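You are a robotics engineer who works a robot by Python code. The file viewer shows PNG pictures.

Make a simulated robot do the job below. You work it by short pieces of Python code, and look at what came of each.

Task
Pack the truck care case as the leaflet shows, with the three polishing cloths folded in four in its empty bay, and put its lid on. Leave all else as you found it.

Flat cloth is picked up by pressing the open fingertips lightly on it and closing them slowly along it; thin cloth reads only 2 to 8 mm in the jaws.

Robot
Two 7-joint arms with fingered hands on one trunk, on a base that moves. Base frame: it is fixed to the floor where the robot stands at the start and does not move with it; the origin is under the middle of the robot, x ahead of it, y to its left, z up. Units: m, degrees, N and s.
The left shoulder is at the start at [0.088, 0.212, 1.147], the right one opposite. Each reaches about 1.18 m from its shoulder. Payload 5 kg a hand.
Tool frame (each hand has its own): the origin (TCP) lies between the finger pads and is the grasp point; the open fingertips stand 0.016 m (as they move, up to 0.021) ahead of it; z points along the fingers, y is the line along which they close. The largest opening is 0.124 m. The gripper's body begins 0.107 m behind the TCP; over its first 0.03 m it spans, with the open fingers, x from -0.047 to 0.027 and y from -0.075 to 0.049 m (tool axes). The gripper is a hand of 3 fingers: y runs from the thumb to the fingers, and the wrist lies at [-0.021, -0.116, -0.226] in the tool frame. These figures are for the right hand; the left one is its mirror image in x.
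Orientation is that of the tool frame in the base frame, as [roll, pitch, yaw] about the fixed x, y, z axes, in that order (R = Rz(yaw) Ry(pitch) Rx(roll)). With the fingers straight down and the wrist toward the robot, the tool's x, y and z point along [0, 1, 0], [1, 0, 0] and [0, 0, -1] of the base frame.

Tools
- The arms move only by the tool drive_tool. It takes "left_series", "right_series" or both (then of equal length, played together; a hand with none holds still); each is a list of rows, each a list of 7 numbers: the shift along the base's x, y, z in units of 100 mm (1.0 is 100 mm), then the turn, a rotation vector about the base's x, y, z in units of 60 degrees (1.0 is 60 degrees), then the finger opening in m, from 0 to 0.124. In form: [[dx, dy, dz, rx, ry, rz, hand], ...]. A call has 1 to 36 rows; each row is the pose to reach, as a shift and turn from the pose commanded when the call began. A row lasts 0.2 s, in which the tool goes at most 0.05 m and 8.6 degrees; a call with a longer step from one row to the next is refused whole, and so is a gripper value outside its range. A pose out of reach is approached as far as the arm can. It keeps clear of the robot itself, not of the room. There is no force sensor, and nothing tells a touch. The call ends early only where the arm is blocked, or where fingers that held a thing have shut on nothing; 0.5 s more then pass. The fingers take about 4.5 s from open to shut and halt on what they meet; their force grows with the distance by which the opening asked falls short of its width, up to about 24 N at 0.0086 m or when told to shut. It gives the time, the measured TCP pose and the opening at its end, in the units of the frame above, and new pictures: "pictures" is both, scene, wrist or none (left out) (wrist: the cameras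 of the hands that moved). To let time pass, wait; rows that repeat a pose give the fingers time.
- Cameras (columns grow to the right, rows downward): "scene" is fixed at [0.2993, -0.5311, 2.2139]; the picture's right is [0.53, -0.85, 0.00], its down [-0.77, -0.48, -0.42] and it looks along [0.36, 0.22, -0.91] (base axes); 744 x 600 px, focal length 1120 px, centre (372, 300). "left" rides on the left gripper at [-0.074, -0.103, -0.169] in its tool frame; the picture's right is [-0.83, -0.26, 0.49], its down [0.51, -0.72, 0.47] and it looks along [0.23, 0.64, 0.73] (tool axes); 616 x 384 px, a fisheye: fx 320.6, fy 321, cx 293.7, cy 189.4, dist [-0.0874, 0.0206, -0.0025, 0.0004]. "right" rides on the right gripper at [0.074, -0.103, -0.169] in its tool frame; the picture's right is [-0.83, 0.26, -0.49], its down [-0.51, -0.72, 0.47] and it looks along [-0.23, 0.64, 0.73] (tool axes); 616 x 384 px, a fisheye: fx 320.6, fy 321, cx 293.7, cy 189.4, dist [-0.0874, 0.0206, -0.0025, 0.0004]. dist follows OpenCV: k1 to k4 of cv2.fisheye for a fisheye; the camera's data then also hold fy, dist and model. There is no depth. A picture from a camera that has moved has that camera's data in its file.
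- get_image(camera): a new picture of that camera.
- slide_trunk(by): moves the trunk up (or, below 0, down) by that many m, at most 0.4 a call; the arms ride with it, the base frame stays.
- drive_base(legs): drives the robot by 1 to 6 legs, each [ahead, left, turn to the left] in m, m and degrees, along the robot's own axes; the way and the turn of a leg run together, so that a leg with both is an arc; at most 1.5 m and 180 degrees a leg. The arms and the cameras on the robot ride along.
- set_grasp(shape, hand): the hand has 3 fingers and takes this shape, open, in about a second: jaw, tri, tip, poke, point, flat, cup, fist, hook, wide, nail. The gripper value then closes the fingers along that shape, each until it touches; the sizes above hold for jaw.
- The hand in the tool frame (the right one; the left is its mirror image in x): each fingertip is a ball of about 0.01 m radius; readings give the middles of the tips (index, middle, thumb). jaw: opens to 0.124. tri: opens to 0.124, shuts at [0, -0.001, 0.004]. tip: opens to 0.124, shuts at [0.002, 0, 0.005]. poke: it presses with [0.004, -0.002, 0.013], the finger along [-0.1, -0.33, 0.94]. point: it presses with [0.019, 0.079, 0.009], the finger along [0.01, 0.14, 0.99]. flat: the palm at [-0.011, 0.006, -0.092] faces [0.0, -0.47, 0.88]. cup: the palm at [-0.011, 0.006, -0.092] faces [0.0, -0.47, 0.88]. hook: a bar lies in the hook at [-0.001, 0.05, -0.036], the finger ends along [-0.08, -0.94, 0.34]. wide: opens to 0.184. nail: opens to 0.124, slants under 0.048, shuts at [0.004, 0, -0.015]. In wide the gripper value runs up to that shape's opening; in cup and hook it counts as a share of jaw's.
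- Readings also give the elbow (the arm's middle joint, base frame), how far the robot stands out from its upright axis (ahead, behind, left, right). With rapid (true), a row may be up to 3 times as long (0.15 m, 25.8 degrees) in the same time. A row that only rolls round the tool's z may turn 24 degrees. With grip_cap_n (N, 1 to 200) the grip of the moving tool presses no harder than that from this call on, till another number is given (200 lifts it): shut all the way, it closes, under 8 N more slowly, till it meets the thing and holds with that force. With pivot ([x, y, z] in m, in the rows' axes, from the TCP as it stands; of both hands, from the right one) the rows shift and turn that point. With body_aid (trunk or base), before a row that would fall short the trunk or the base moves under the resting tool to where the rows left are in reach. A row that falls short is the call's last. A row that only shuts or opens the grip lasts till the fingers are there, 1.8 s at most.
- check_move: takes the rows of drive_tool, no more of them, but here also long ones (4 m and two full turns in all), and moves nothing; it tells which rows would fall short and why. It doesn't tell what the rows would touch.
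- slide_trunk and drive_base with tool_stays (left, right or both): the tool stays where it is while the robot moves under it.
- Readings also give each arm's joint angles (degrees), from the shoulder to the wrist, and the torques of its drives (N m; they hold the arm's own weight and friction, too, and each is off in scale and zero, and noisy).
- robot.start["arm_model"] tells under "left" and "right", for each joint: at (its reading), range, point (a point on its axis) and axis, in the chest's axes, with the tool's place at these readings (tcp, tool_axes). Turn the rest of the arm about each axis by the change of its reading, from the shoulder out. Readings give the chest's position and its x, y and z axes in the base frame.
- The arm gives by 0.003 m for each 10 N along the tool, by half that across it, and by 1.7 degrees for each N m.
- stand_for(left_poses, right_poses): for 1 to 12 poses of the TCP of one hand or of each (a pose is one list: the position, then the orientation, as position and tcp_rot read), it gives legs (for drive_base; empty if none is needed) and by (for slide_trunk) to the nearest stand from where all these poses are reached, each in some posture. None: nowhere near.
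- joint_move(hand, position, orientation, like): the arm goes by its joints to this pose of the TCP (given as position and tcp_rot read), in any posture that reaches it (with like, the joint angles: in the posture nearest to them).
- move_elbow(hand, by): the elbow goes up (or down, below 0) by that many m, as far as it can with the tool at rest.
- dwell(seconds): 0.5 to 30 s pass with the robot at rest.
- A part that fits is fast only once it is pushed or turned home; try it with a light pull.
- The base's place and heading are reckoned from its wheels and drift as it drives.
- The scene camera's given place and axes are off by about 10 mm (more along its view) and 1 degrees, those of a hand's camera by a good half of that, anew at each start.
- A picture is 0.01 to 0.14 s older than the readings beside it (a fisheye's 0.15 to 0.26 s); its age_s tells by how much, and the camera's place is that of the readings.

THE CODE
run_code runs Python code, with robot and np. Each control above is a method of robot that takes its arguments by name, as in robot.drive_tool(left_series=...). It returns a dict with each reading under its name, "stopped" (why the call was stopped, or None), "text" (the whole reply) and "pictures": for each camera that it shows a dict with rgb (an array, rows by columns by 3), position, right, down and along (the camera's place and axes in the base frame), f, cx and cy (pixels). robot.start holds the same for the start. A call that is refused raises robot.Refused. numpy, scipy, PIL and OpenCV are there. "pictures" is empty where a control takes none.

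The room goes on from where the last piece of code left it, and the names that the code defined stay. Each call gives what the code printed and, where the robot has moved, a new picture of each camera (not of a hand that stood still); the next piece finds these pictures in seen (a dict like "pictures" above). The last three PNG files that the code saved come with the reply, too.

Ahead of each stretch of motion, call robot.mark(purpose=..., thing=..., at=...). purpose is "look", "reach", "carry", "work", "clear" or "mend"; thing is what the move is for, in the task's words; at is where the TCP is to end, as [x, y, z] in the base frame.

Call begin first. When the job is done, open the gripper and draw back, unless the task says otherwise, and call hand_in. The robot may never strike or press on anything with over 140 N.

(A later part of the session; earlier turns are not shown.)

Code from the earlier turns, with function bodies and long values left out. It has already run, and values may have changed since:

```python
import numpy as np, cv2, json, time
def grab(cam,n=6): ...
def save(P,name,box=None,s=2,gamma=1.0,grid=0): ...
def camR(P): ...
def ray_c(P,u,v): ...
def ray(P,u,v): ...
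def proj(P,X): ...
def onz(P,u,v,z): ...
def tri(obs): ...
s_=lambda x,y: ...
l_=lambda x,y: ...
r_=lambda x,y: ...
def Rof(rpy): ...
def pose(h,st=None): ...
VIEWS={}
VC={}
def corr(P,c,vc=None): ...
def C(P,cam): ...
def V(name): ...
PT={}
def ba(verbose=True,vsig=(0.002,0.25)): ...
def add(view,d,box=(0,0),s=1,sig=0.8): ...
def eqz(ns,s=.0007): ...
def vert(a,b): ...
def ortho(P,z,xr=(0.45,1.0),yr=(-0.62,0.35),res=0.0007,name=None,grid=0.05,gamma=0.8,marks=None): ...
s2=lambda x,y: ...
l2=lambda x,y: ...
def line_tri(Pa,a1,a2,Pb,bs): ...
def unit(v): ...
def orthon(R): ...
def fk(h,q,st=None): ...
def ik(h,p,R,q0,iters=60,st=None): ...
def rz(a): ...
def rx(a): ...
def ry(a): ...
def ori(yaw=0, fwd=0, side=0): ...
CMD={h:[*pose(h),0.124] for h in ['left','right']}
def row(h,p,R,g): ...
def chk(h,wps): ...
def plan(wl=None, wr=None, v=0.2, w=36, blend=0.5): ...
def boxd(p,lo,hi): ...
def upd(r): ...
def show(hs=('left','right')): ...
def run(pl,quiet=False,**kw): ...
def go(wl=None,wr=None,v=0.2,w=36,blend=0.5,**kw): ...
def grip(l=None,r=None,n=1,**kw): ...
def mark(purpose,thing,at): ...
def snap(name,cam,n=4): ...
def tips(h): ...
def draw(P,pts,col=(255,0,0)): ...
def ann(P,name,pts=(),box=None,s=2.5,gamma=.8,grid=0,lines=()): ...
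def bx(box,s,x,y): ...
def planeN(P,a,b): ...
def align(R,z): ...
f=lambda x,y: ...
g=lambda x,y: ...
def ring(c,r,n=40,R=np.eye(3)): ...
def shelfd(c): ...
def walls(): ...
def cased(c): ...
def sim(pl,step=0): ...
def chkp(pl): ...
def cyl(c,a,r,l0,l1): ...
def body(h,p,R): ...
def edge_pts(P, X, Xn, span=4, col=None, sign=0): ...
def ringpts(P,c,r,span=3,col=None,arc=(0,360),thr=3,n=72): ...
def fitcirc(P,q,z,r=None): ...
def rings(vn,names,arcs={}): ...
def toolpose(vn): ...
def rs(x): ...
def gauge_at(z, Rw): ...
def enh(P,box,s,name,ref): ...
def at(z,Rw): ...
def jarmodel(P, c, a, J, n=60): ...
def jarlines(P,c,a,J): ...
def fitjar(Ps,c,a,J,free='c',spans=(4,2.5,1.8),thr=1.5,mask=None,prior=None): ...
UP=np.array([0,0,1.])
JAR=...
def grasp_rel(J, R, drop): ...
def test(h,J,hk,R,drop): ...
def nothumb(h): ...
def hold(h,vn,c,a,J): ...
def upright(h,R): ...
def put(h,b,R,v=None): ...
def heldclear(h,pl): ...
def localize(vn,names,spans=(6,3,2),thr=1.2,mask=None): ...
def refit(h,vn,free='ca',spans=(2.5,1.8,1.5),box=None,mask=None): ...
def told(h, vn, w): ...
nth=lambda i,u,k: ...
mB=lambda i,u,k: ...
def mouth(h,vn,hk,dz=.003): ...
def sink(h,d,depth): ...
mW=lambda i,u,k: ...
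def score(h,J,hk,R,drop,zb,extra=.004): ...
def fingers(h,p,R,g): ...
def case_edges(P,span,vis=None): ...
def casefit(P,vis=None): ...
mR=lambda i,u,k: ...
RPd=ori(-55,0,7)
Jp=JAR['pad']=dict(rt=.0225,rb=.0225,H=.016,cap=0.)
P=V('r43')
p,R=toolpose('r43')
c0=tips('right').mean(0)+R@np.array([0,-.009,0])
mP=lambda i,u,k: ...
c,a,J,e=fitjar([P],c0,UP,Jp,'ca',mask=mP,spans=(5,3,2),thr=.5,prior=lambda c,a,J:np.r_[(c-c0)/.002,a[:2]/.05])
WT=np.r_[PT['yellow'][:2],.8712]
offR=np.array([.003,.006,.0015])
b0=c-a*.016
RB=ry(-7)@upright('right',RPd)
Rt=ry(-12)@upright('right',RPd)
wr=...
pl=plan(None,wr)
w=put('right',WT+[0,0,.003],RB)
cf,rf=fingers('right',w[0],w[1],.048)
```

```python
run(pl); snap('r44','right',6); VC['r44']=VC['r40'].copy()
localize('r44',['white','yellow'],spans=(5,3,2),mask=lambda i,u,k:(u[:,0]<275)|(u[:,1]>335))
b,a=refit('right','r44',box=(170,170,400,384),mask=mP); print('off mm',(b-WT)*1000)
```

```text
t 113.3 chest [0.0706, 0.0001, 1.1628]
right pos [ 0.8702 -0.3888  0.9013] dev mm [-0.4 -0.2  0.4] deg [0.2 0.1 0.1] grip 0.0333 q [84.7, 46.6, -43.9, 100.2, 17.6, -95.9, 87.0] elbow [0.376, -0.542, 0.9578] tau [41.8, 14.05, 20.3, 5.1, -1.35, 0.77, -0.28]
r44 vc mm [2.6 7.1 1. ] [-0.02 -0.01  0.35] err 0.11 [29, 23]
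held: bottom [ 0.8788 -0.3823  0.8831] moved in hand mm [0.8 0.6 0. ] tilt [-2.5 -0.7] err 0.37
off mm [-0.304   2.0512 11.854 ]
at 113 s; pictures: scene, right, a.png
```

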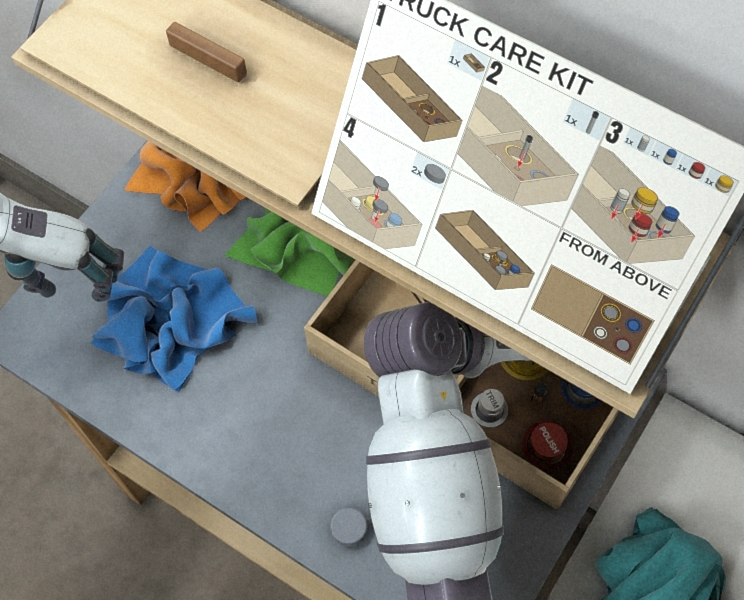

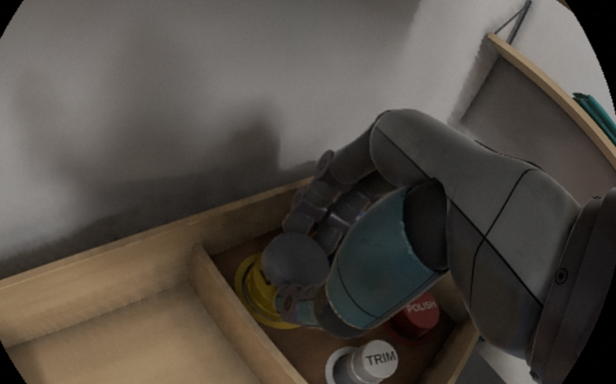

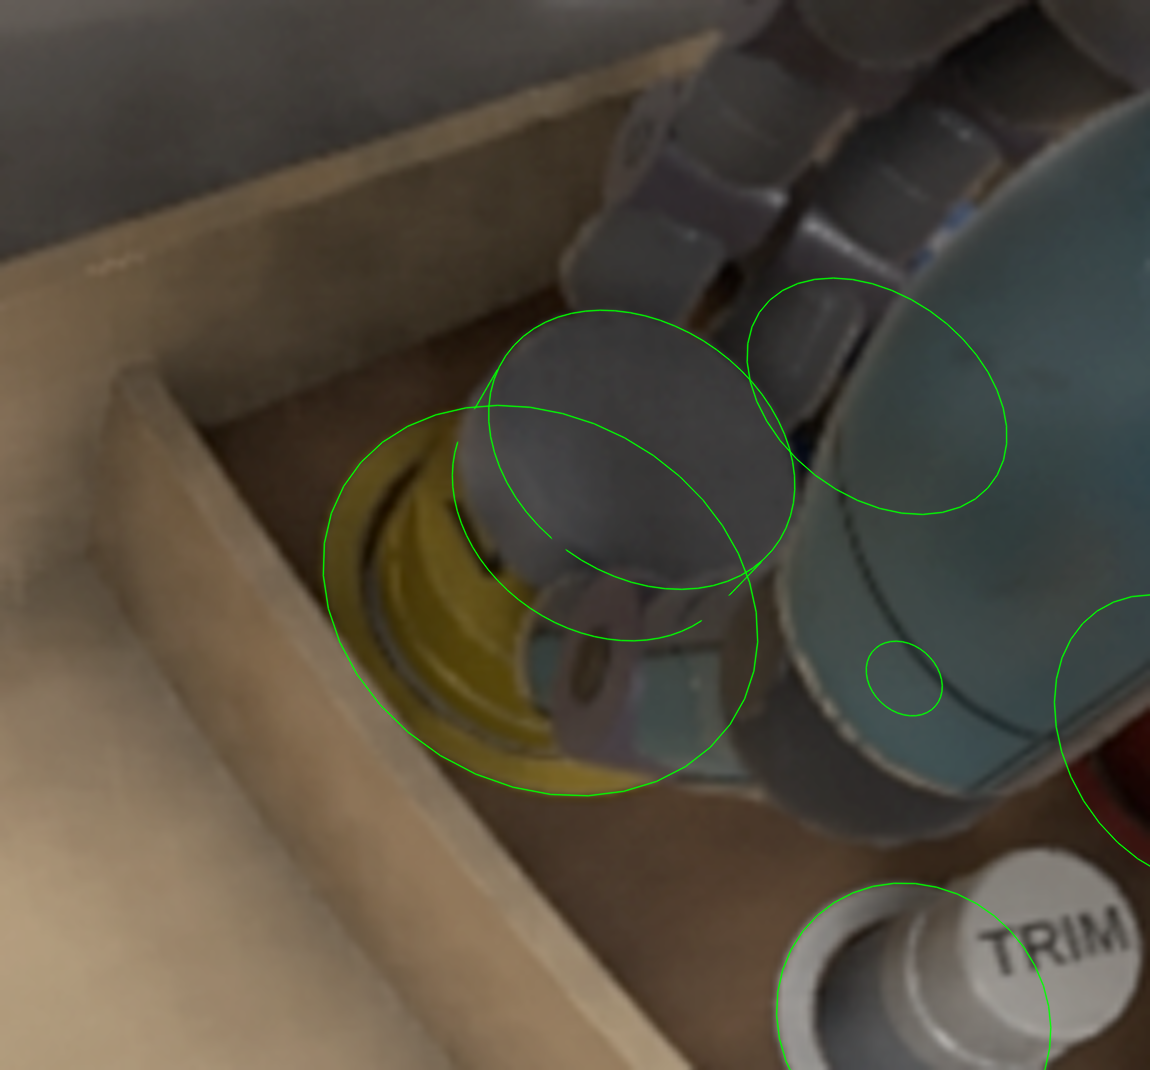

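```python
p=CMD['right'][0]+[0,-.002,0]
go(None,[(p+[0,0,-.0105],None,0.,.025)],blend=.2)
mark('clear','first pad',p+[-.02,0,.03])
grip(r=.05,n=2)
snap('r45','right',4); VC['r45']=VC['r44'].copy()
ann(V('r45'),'a.png',box=(170,170,400,384),s=5,gamma=.6,lines=[ring(WT+[0,0,.016],.0225),ring(WT,.0273)])
pr_,Rr_=CMD['right'][:2]
offR=np.array([.003,.005,.001]); RP2=ori(-5,0,0); pP=JAR['pad2']['c']-offR+grasp_rel(Jp,RP2,.002)
pl=plan(None,[(pr_+[-.002,0,.03],ry(-5)@Rr_,.05,.06),([.80,-.375,.94],None,.054,.15),([.69,-.34,.94],ori(-25,3,3),.058),(pP+[.01,0,.06],RP2,.06),(pP+[0,0,.03],None,None,.1)]); sim(pl); chkp(pl)
```

```text
t 114.6 chest [0.0703, 0.0002, 1.1628]
right pos [ 0.8697 -0.3902  0.8914] dev mm [-0.9  0.4  1. ] deg [ 0.3 -0.   0. ] grip 0.0336 q [83.8, 46.7, -43.8, 100.1, 17.1, -95.1, 87.4] elbow [0.372, -0.543, 0.9539] tau [39.65, 14.38, 18.83, 4.68, -1.03, 0.53, -0.38]
t 116.1 chest [0.0705, 0.0001, 1.1628]
right pos [ 0.8698 -0.3905  0.8904] dev mm [-0.8  0.1  0. ] deg [0.2 0.1 0. ] grip 0.0507 q [83.8, 46.7, -43.9, 100.1, 17.0, -95.1, 87.4] elbow [0.372, -0.543, 0.9539] tau [41.79, 15.32, 20.35, 5.29, -1.36, 0.82, -0.28]
right 18 rows; clear shelf 0.026 case 0.070 fingers-case 0.012 table 0.103; ik err 0.0002; max dq 5 [ 66.  77. -38. 141.  46. -79.  65.]
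 hands apart: min 0.320 at row 11, end 0.341
every row is in reach
right
at 116 s; pictures: scene, right, a.png
```

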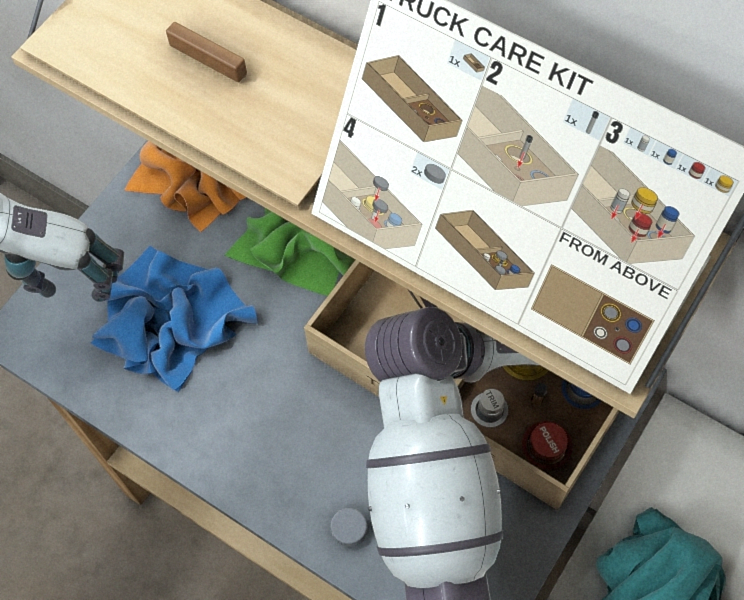

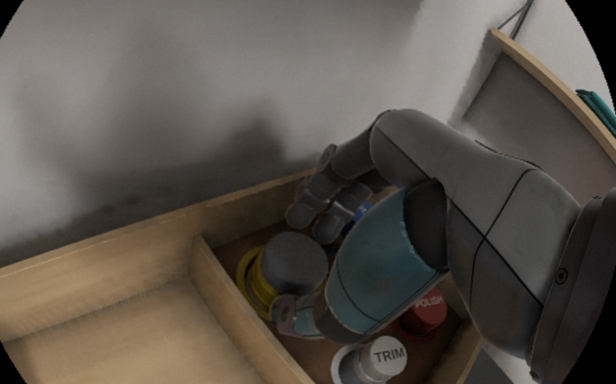

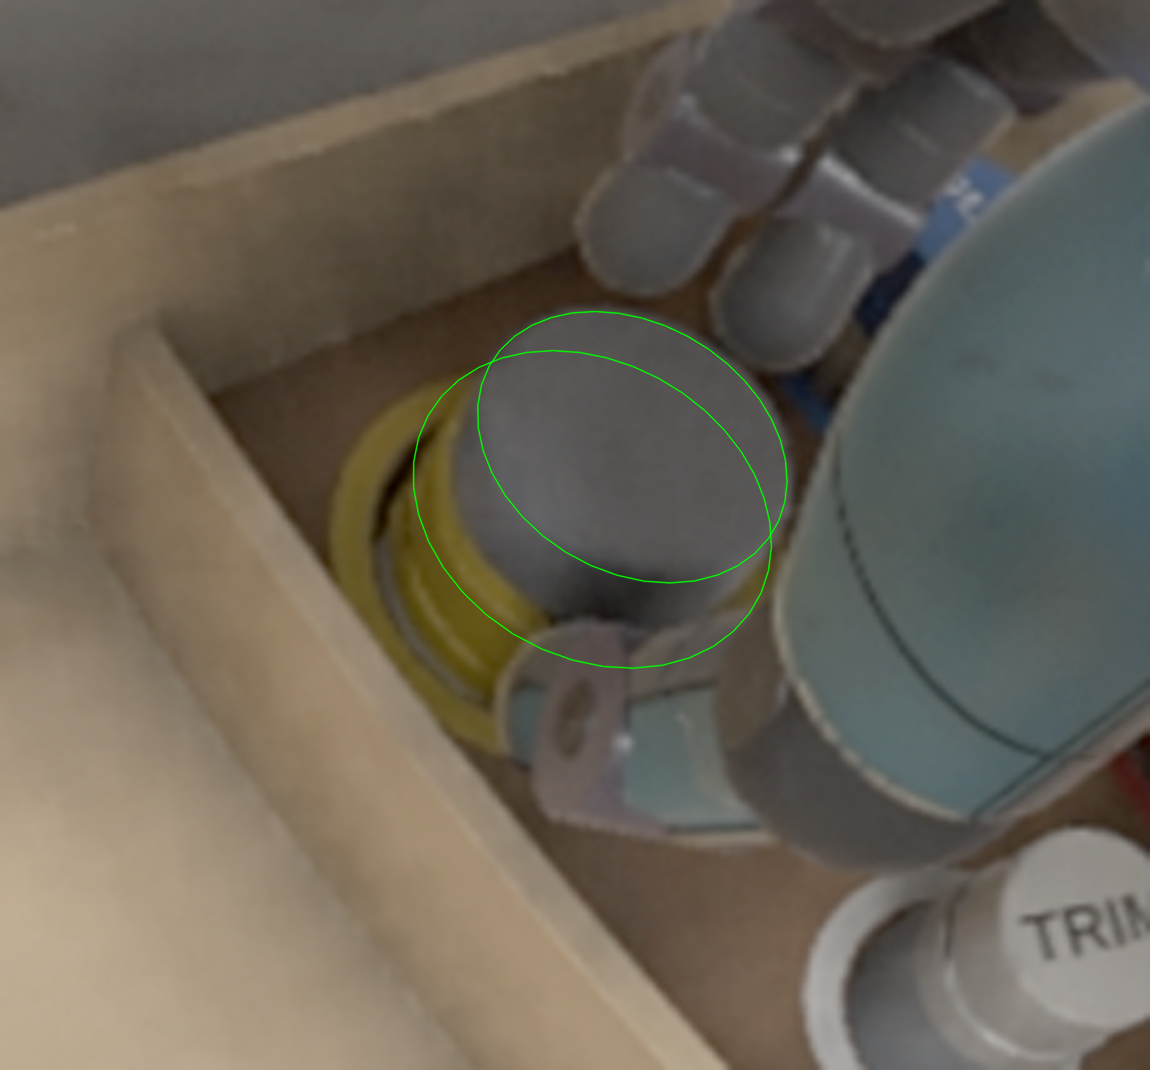

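```python
mark('reach','second pad',pP)
run(pl); snap('r46','right'); snap('s46','scene')
c,a,J,e=fitjar([V('r46')],JAR['pad2']['c']-offR,UP,Jp,'c',mask=nth,spans=(5,3,2),thr=.8,prior=lambda c,a,J:np.r_[(c[2]-.8355)/.0005]); print(c,e); cpd=c
ann(V('r46'),'a.png',list(tips('right')),box=(180,170,400,370),s=5,lines=jarlines(V('r46'),c,a,J))
```

```text
t 120.2 chest [0.0704, -0.0, 1.1624]
right pos [ 0.5613 -0.3069  0.8674] dev mm [-0.7 -0.2 -0.7] deg [-0.  -0.3 -0.2] grip 0.0585 q [66.8, 77.4, -39.8, 141.1, 45.8, -78.3, 65.5] elbow [0.181, -0.6732, 1.062] tau [16.98, 22.72, 21.38, 1.69, -1.1, 0.93, -0.36]
[ 0.5643 -0.3072  0.8355] 0.31310230065465955
at 120 s; pictures: scene, right, a.png
```

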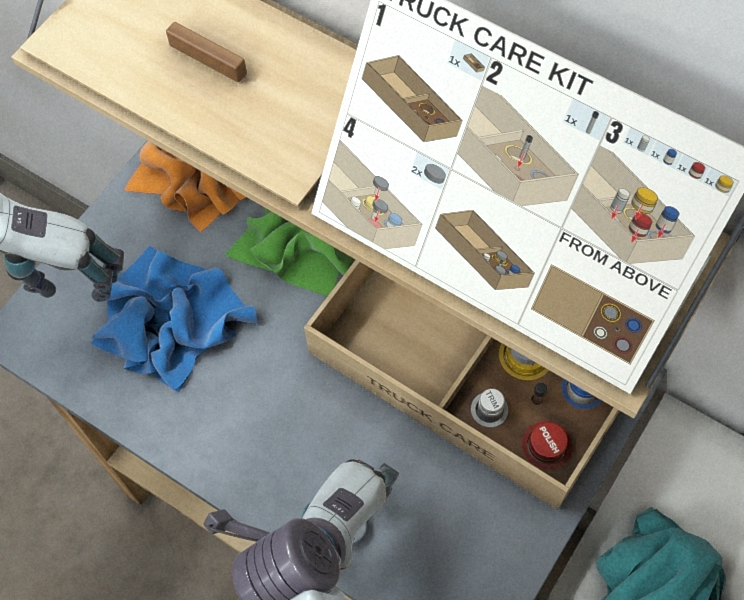

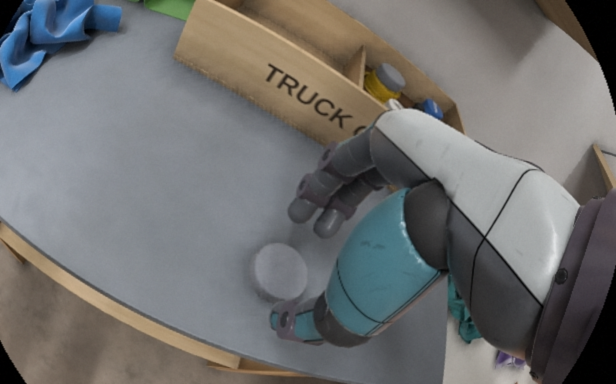

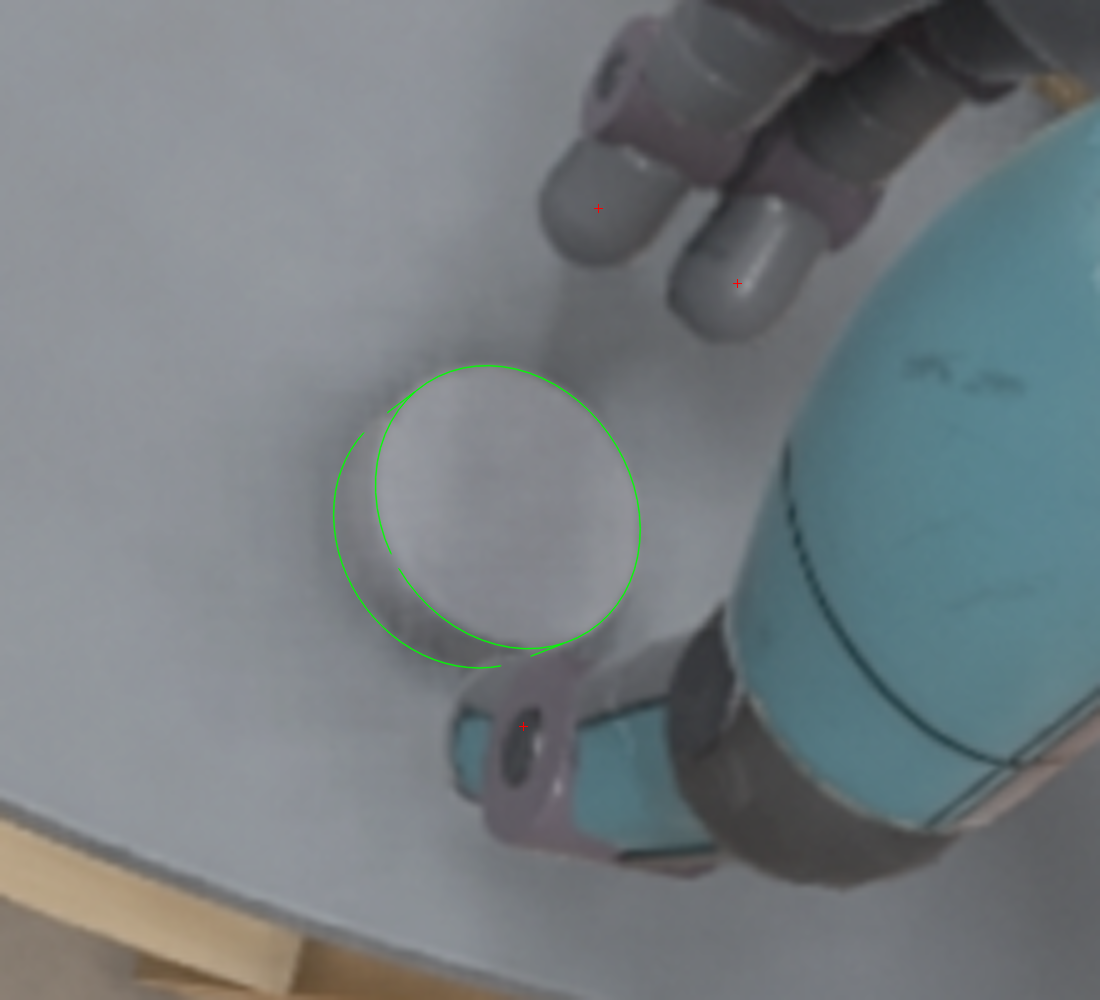

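```python
pP=cpd+grasp_rel(Jp,RP2,.004); print(pP)
go(None,[(pP+[0,0,.012],None,.057,.08),(pP,None,.054,.04)],blend=.3)
grip(r=0.,n=2,grip_cap_n=7); print(tips('right'))
mark('carry','second pad',[.78,-.47,.893])
p=CMD['right'][0]
try: run({'right':[(p+[0,0,d],CMD['right'][1],0.) for d in [.004,.01,.02,.032]]})
finally:
    snap('r47','right',6); print(tips('right'))
    P=V('r47'); p,R=toolpose('r47'); c0=p+R@np.array([.001,.0027,.004])
    c,a,J,e=fitjar([P],c0,UP,Jp,'ca',mask=mP,spans=(5,3,2),thr=.5,prior=lambda c,a,J:np.r_[(c-c0)/.002,a[:2]/.05]); print(c,a,e,R.T@(c-p))
    ann(P,'a.png',list(tips('right')),box=(240,200,360,320),s=8,gamma=.6,lines=jarlines(P,c,a,J))
```

```text
[ 0.5626 -0.3071  0.8362]
t 121.3 chest [0.0704, 0.0002, 1.1624]
right pos [ 0.5625 -0.3072  0.8377] dev mm [-0.1 -0.1  1.5] deg [ 0.1 -0.3 -0.2] grip 0.0536 q [63.9, 76.9, -41.4, 140.1, 41.7, -75.9, 66.4] elbow [0.1778, -0.6719, 1.0531] tau [18.21, 25.21, 15.78, 2.73, -0.66, 0.76, -0.27]
t 123.0 chest [0.0704, 0.0003, 1.1624]
right pos [ 0.562  -0.3069  0.8376] dev mm [-0.6  0.2  1.4] deg [ 0.2 -0.2 -0.2] grip 0.0356 q [63.9, 77.0, -41.4, 140.1, 41.8, -75.8, 66.4] elbow [0.1778, -0.6719, 1.0531] tau [18.56, 25.06, 16.34, 2.15, -0.89, 0.87, -0.23]
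[[ 0.5883 -0.2968  0.8323]
 [ 0.5857 -0.3211  0.8325]
 [ 0.5313 -0.3039  0.8339]]
t 124.2 chest [0.0705, 0.0002, 1.1624]
right pos [ 0.5617 -0.3069  0.8674] dev mm [-0.9  0.2 -0.8] deg [ 0.1 -0.3 -0.2] grip 0.0347 q [66.3, 77.3, -39.3, 141.0, 45.8, -78.2, 65.4] elbow [0.18, -0.674, 1.0608] tau [21.07, 24.34, 18.44, 1.47, -0.99, 0.82, -0.29]
[[ 0.588  -0.2968  0.8622]
 [ 0.5836 -0.3205  0.8625]
 [ 0.532  -0.3031  0.864 ]]
[ 0.5642 -0.3082  0.8631] [0.147  0.0798 0.9859] 0.32435938929804176 [-0.001   0.0026  0.0043]
at 124 s; pictures: scene, right, a.png
```

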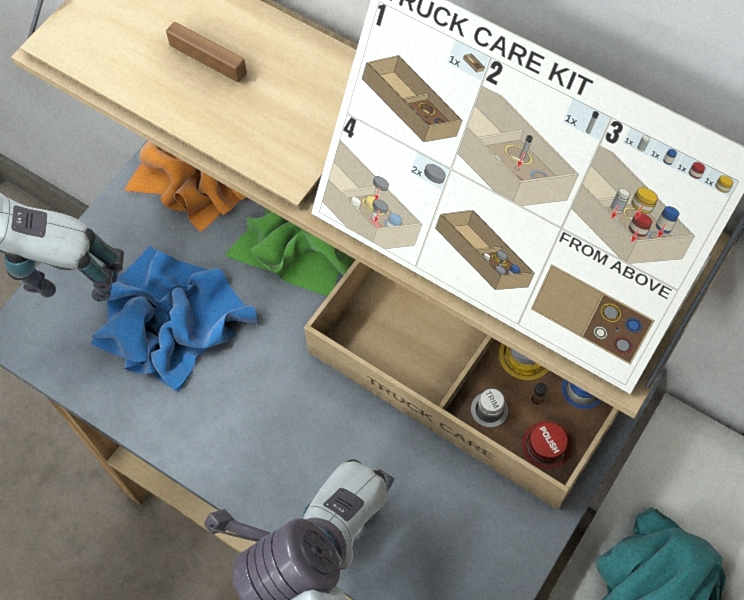

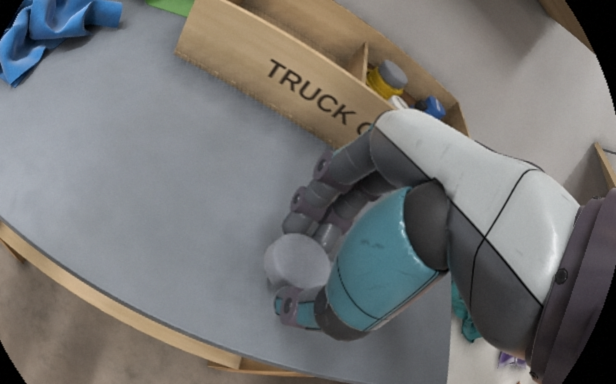

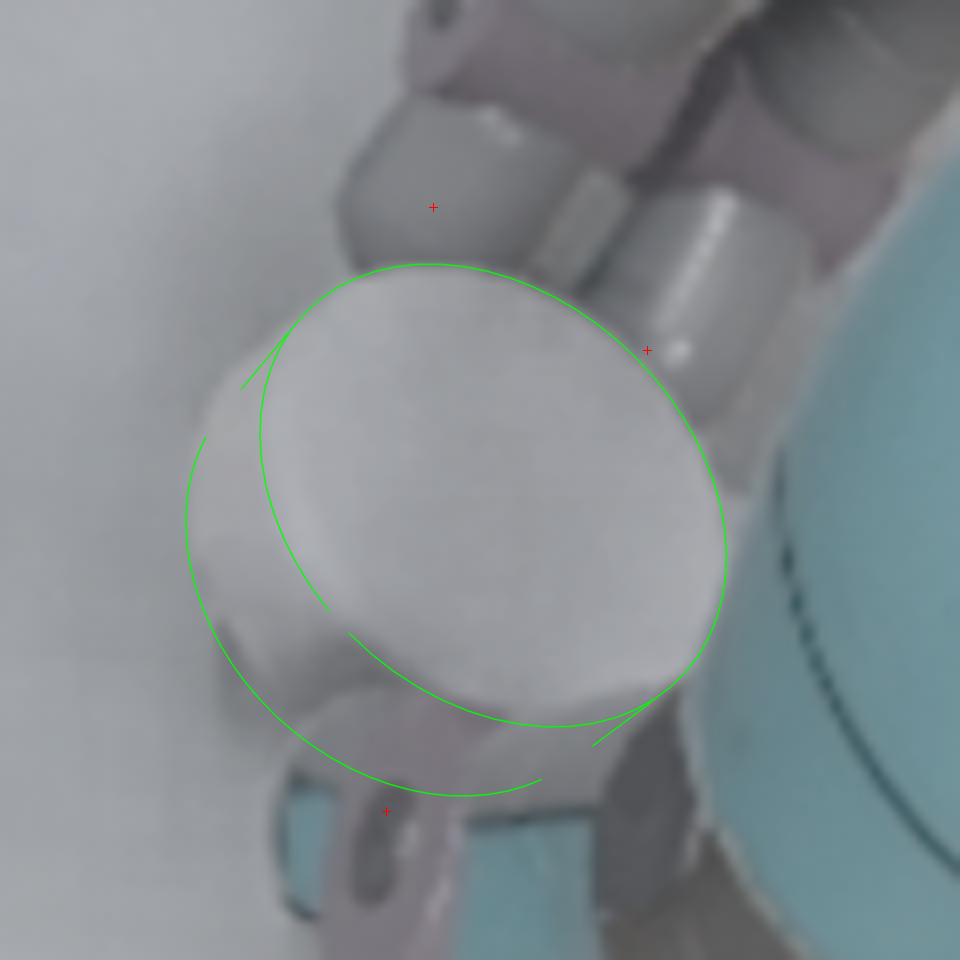

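```python
hold('right','r47',c,unit(a+UP),Jp)
PTp=np.r_[PT['red'][:2],.874]; offR=np.array([.0035,.007,.0012])
RB=ori(-38,4,-1); Rt=ry(-4)@RB; b0=c-a*.016
wr=[put('right',b0+[.02,-.015,.055],ori(-10,1,0),.15),put('right',[.70,-.43,.922],Rt),put('right',[.765,-.468,.917],Rt,.15),put('right',PTp-offR+[0,0,.012],RB,.07)]
pl=plan(None,wr); sim(pl); heldclear('right',pl)
run(pl); snap('r48','right',6); VC['r48']=VC['r37'].copy()
localize('r48',['white','yellow','red','blue'],spans=(4,3,2),mask=mR)
b,a=refit('right','r48',box=(130,130,400,384),mask=mP); print('off mm',(b-PTp)*1000)
```

```text
right 14 rows; clear shelf 0.034 case 0.062 fingers-case 0.015 table 0.108; ik err 0.0001; max dq 4 [ 82.  61. -40. 107.  36. -93.  66.]
 hands apart: min 0.341 at row 0, end 0.424
 held clear of walls 0.009, of gauge 0.039
t 127.2 chest [0.0706, 0.0001, 1.1625]
right pos [ 0.7782 -0.4704  0.9045] dev mm [-0.2 -1.  -0.4] deg [ 0.2 -0.1 -0.1] grip 0.0337 q [81.5, 61.1, -40.3, 106.6, 35.8, -92.2, 66.1] elbow [0.294, -0.6191, 1.006] tau [34.77, 20.31, 21.87, 3.33, -1.24, 1.02, -0.17]
r48 vc mm [2.4 9.2 0.8] [-0.42  0.06  0.26] err 0.2 [57, 54, 35, 53]
held: bottom [ 0.7817 -0.4654  0.8856] moved in hand mm [-0.1 -0.4 -0.6] tilt [2.9 0.3] err 0.48
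off mm [-0.9971  0.4862 11.5608]
at 127 s; pictures: scene, right, a.png
```

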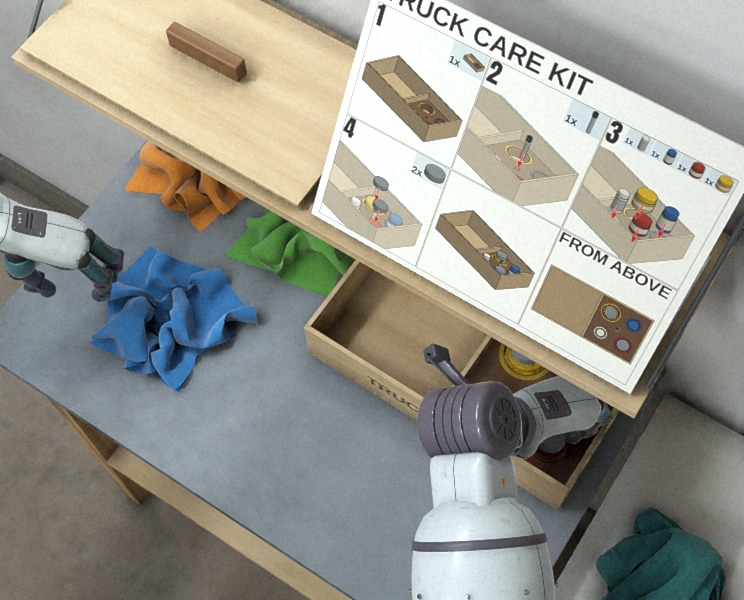

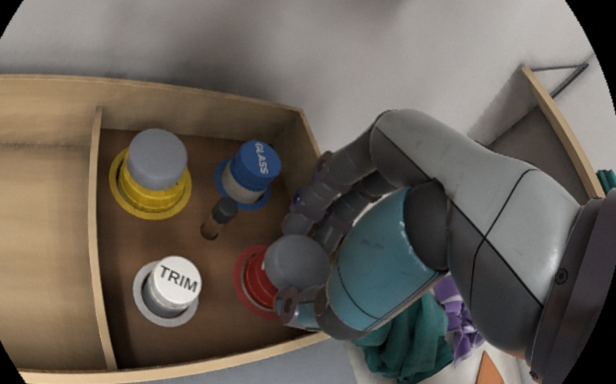

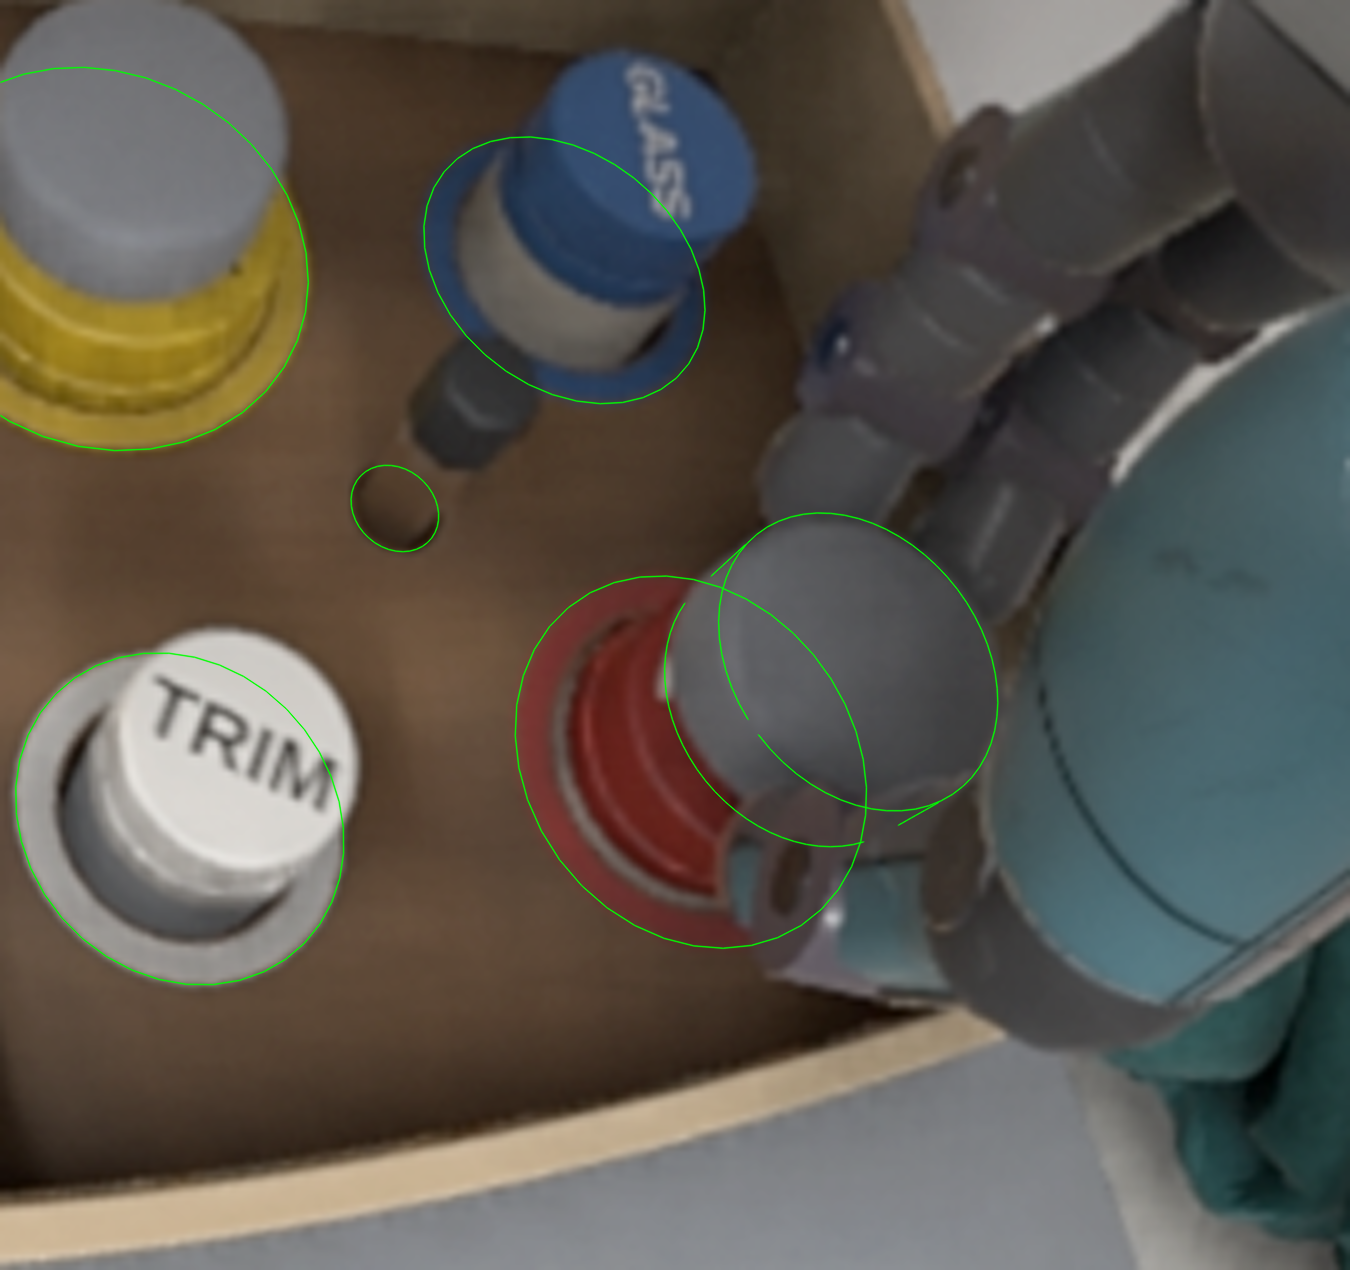

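```python
print(CMD['right'][0],CMD['right'][2])
tgt=CMD['right'][0]+np.array([.001,-.0005,-.0108])
mark('carry','grey pad onto the polish',tgt)
go(None,[(tgt,None,0.,.025)],blend=.2)
snap('r49','right',3)
save(V('r49'),'a.png',s=2)
```

```text
[ 0.7784 -0.4694  0.9049] 0.0
t 128.3 chest [0.0706, 0.0001, 1.1625]
right pos [ 0.7795 -0.4705  0.8936] dev mm [ 0.1 -0.6 -0.5] deg [ 0.1 -0.2  0.1] grip 0.0337 q [80.6, 61.0, -40.4, 106.3, 35.1, -91.3, 66.5] elbow [0.2931, -0.619, 1.002] tau [35.54, 20.25, 21.86, 3.21, -1.11, 0.87, -0.32]
at 128 s; pictures: scene, right, a.png
```

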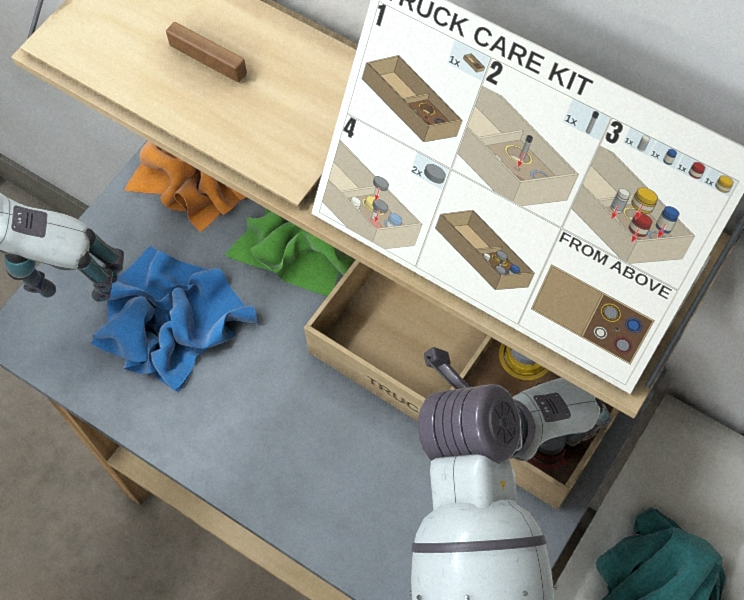

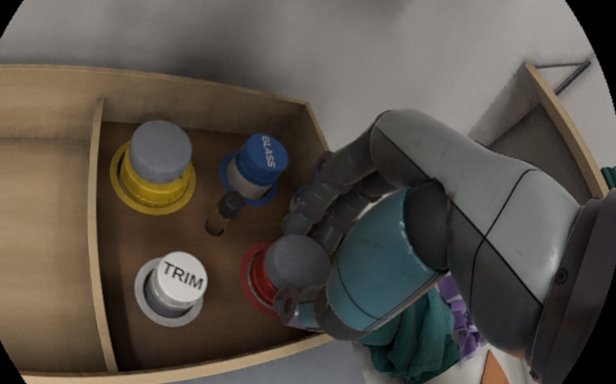

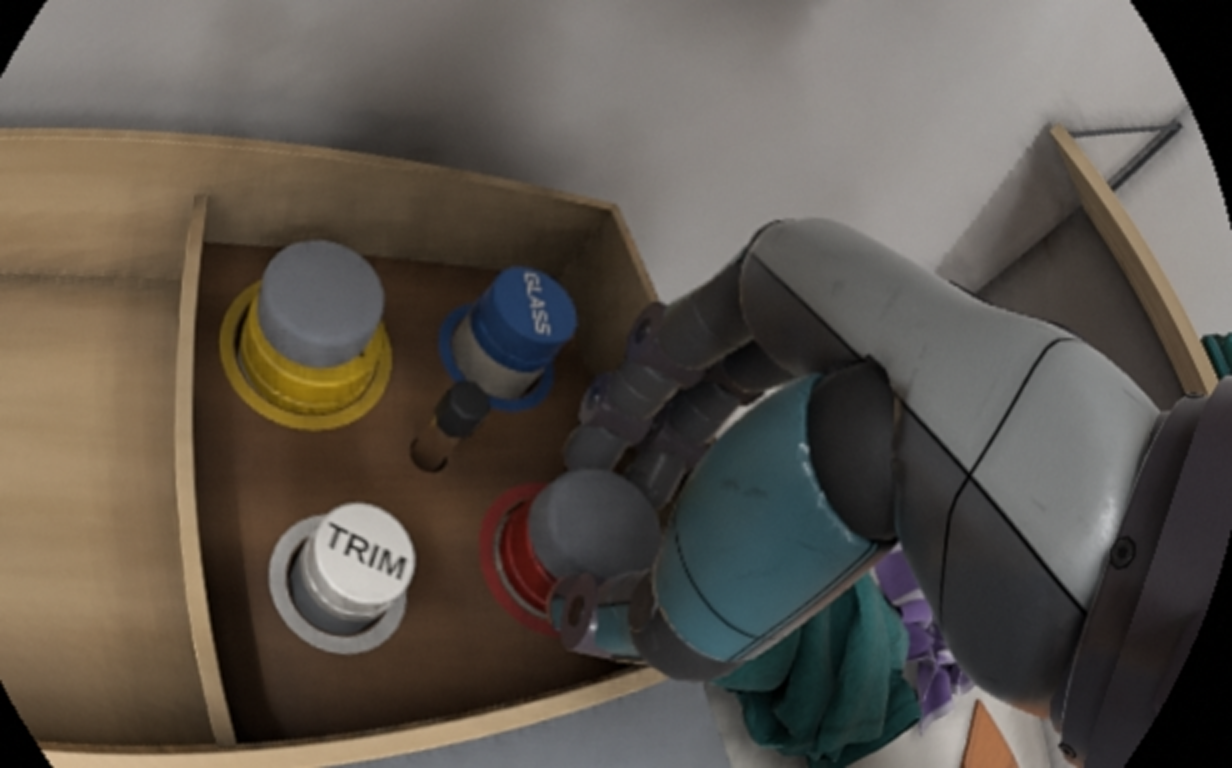

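```python
p,R,g=CMD['right']
mark('clear','grey pad on the polish',p+[0,0,.06])
grip(r=.047,n=2,quiet=True)
go(None,[(p+[0,0.001,.03],ry(-3)@R,None,.09),(p+[-.004,0.004,.06],ry(-5)@R,None,.12)],blend=.3)
snap('r50','right',3); snap('s50','scene',6); snap('l50','left',4)
save(V('r50'),'a.png',s=2); save(V('s50'),'b.png',box=(70,120,390,410),s=4); save(V('l50'),'c.png',s=2)
```

```text
t 131.7 chest [0.0703, 0.0, 1.1635]
right pos [ 0.7758 -0.4661  0.9542] dev mm [ 0.4 -0.2  0.1] deg [-0.1  0.2  0.1] grip 0.0475 q [82.9, 62.5, -38.3, 110.0, 35.5, -92.8, 67.4] elbow [0.29, -0.6259, 1.019] tau [34.5, 19.53, 21.32, 2.43, -1.14, 0.9, -0.3]
at 132 s; pictures: scene, right, a.png, b.png, c.png
```

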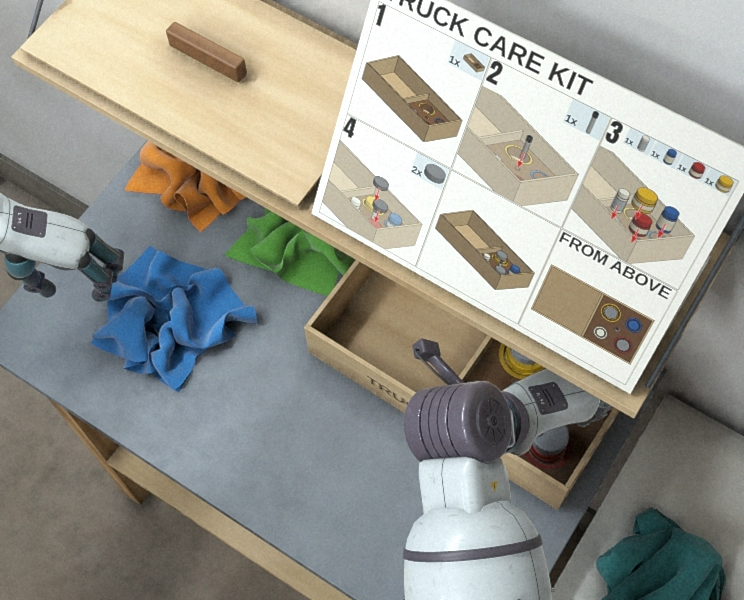

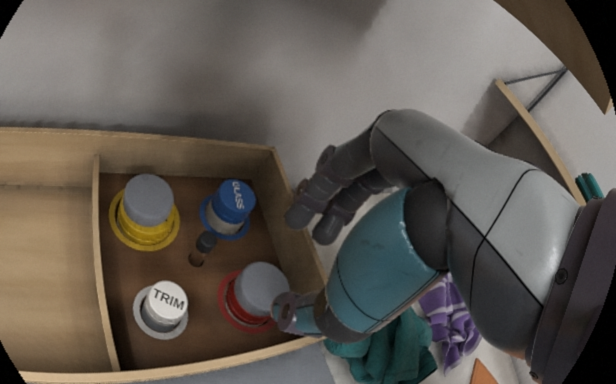

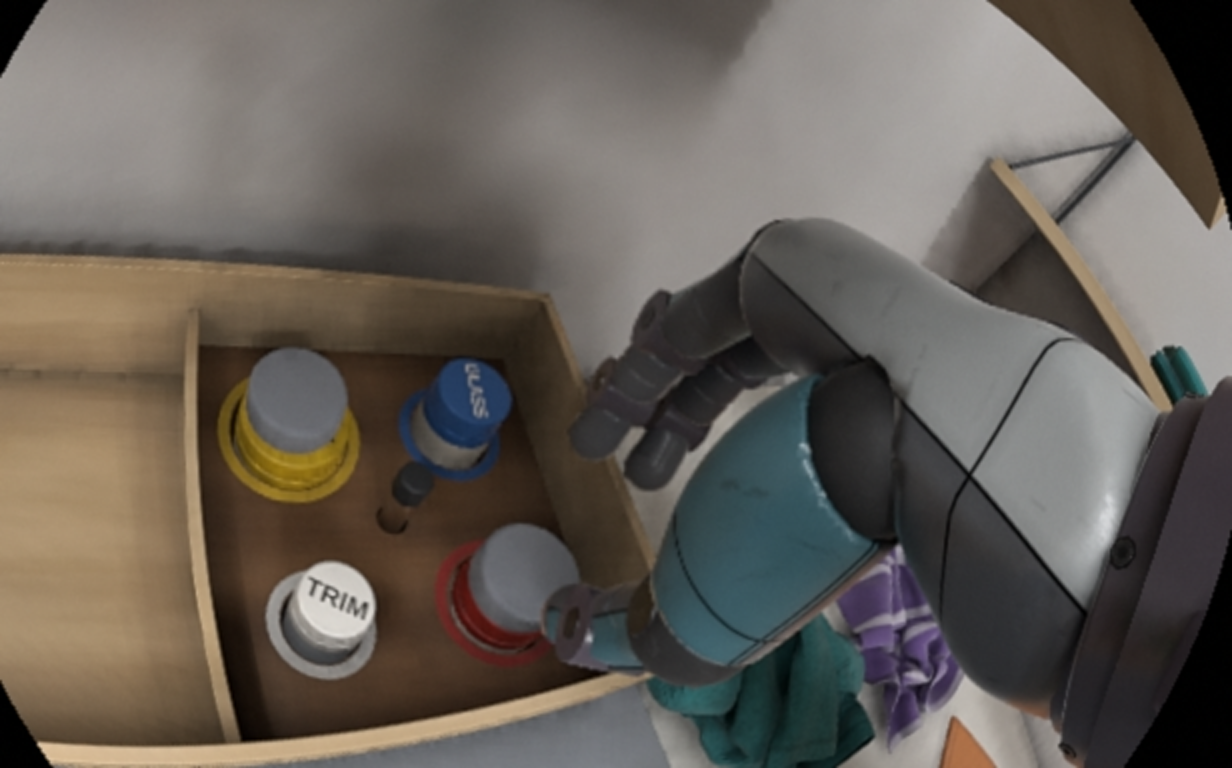

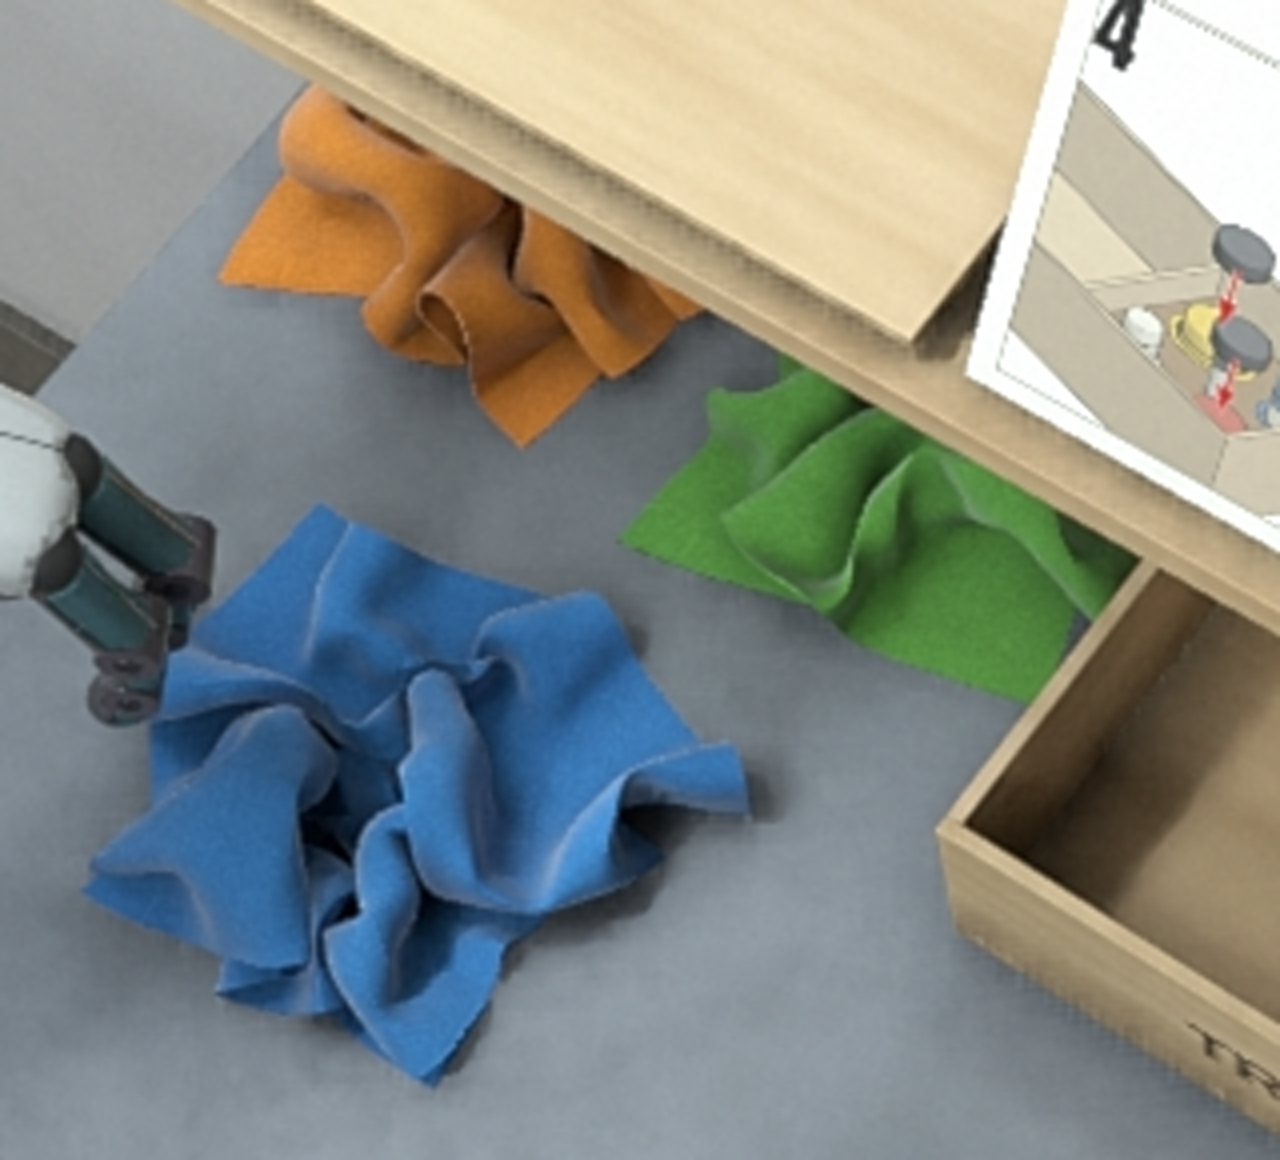

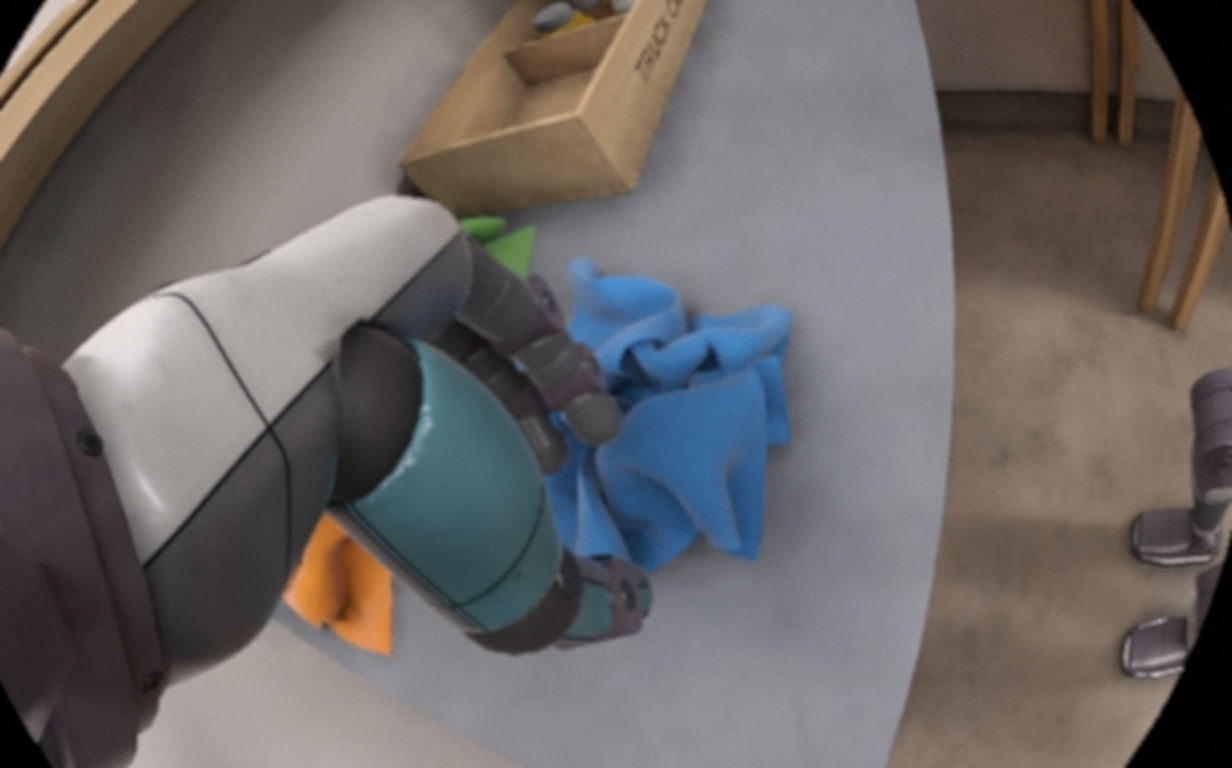

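```python
localize('r50',['yellow','white','blue','red'])
P=V('r50')
zt=0.8533-0.025
L=[]
for k in ('red','yellow'):
    for z in (0.873,0.889): L.append(ring([*PT[k][:2],z],.0225))
ann(P,'a.png',box=(90,150,330,350),s=5,lines=L)
ortho(V('s50'),0.826,xr=(0.48,0.92),yr=(-0.16,0.30),res=0.0004,name='b.png')
ortho(V('l50'),0.826,xr=(0.48,0.92),yr=(-0.16,0.30),res=0.0004,name='c.png')
```

```text
r50 vc mm [ 2.6  7.2 -1. ] [-0.33  0.04  0.22] err 0.16 [55, 58, 55, 44]
at 132 s; pictures: a.png, b.png, c.png
```

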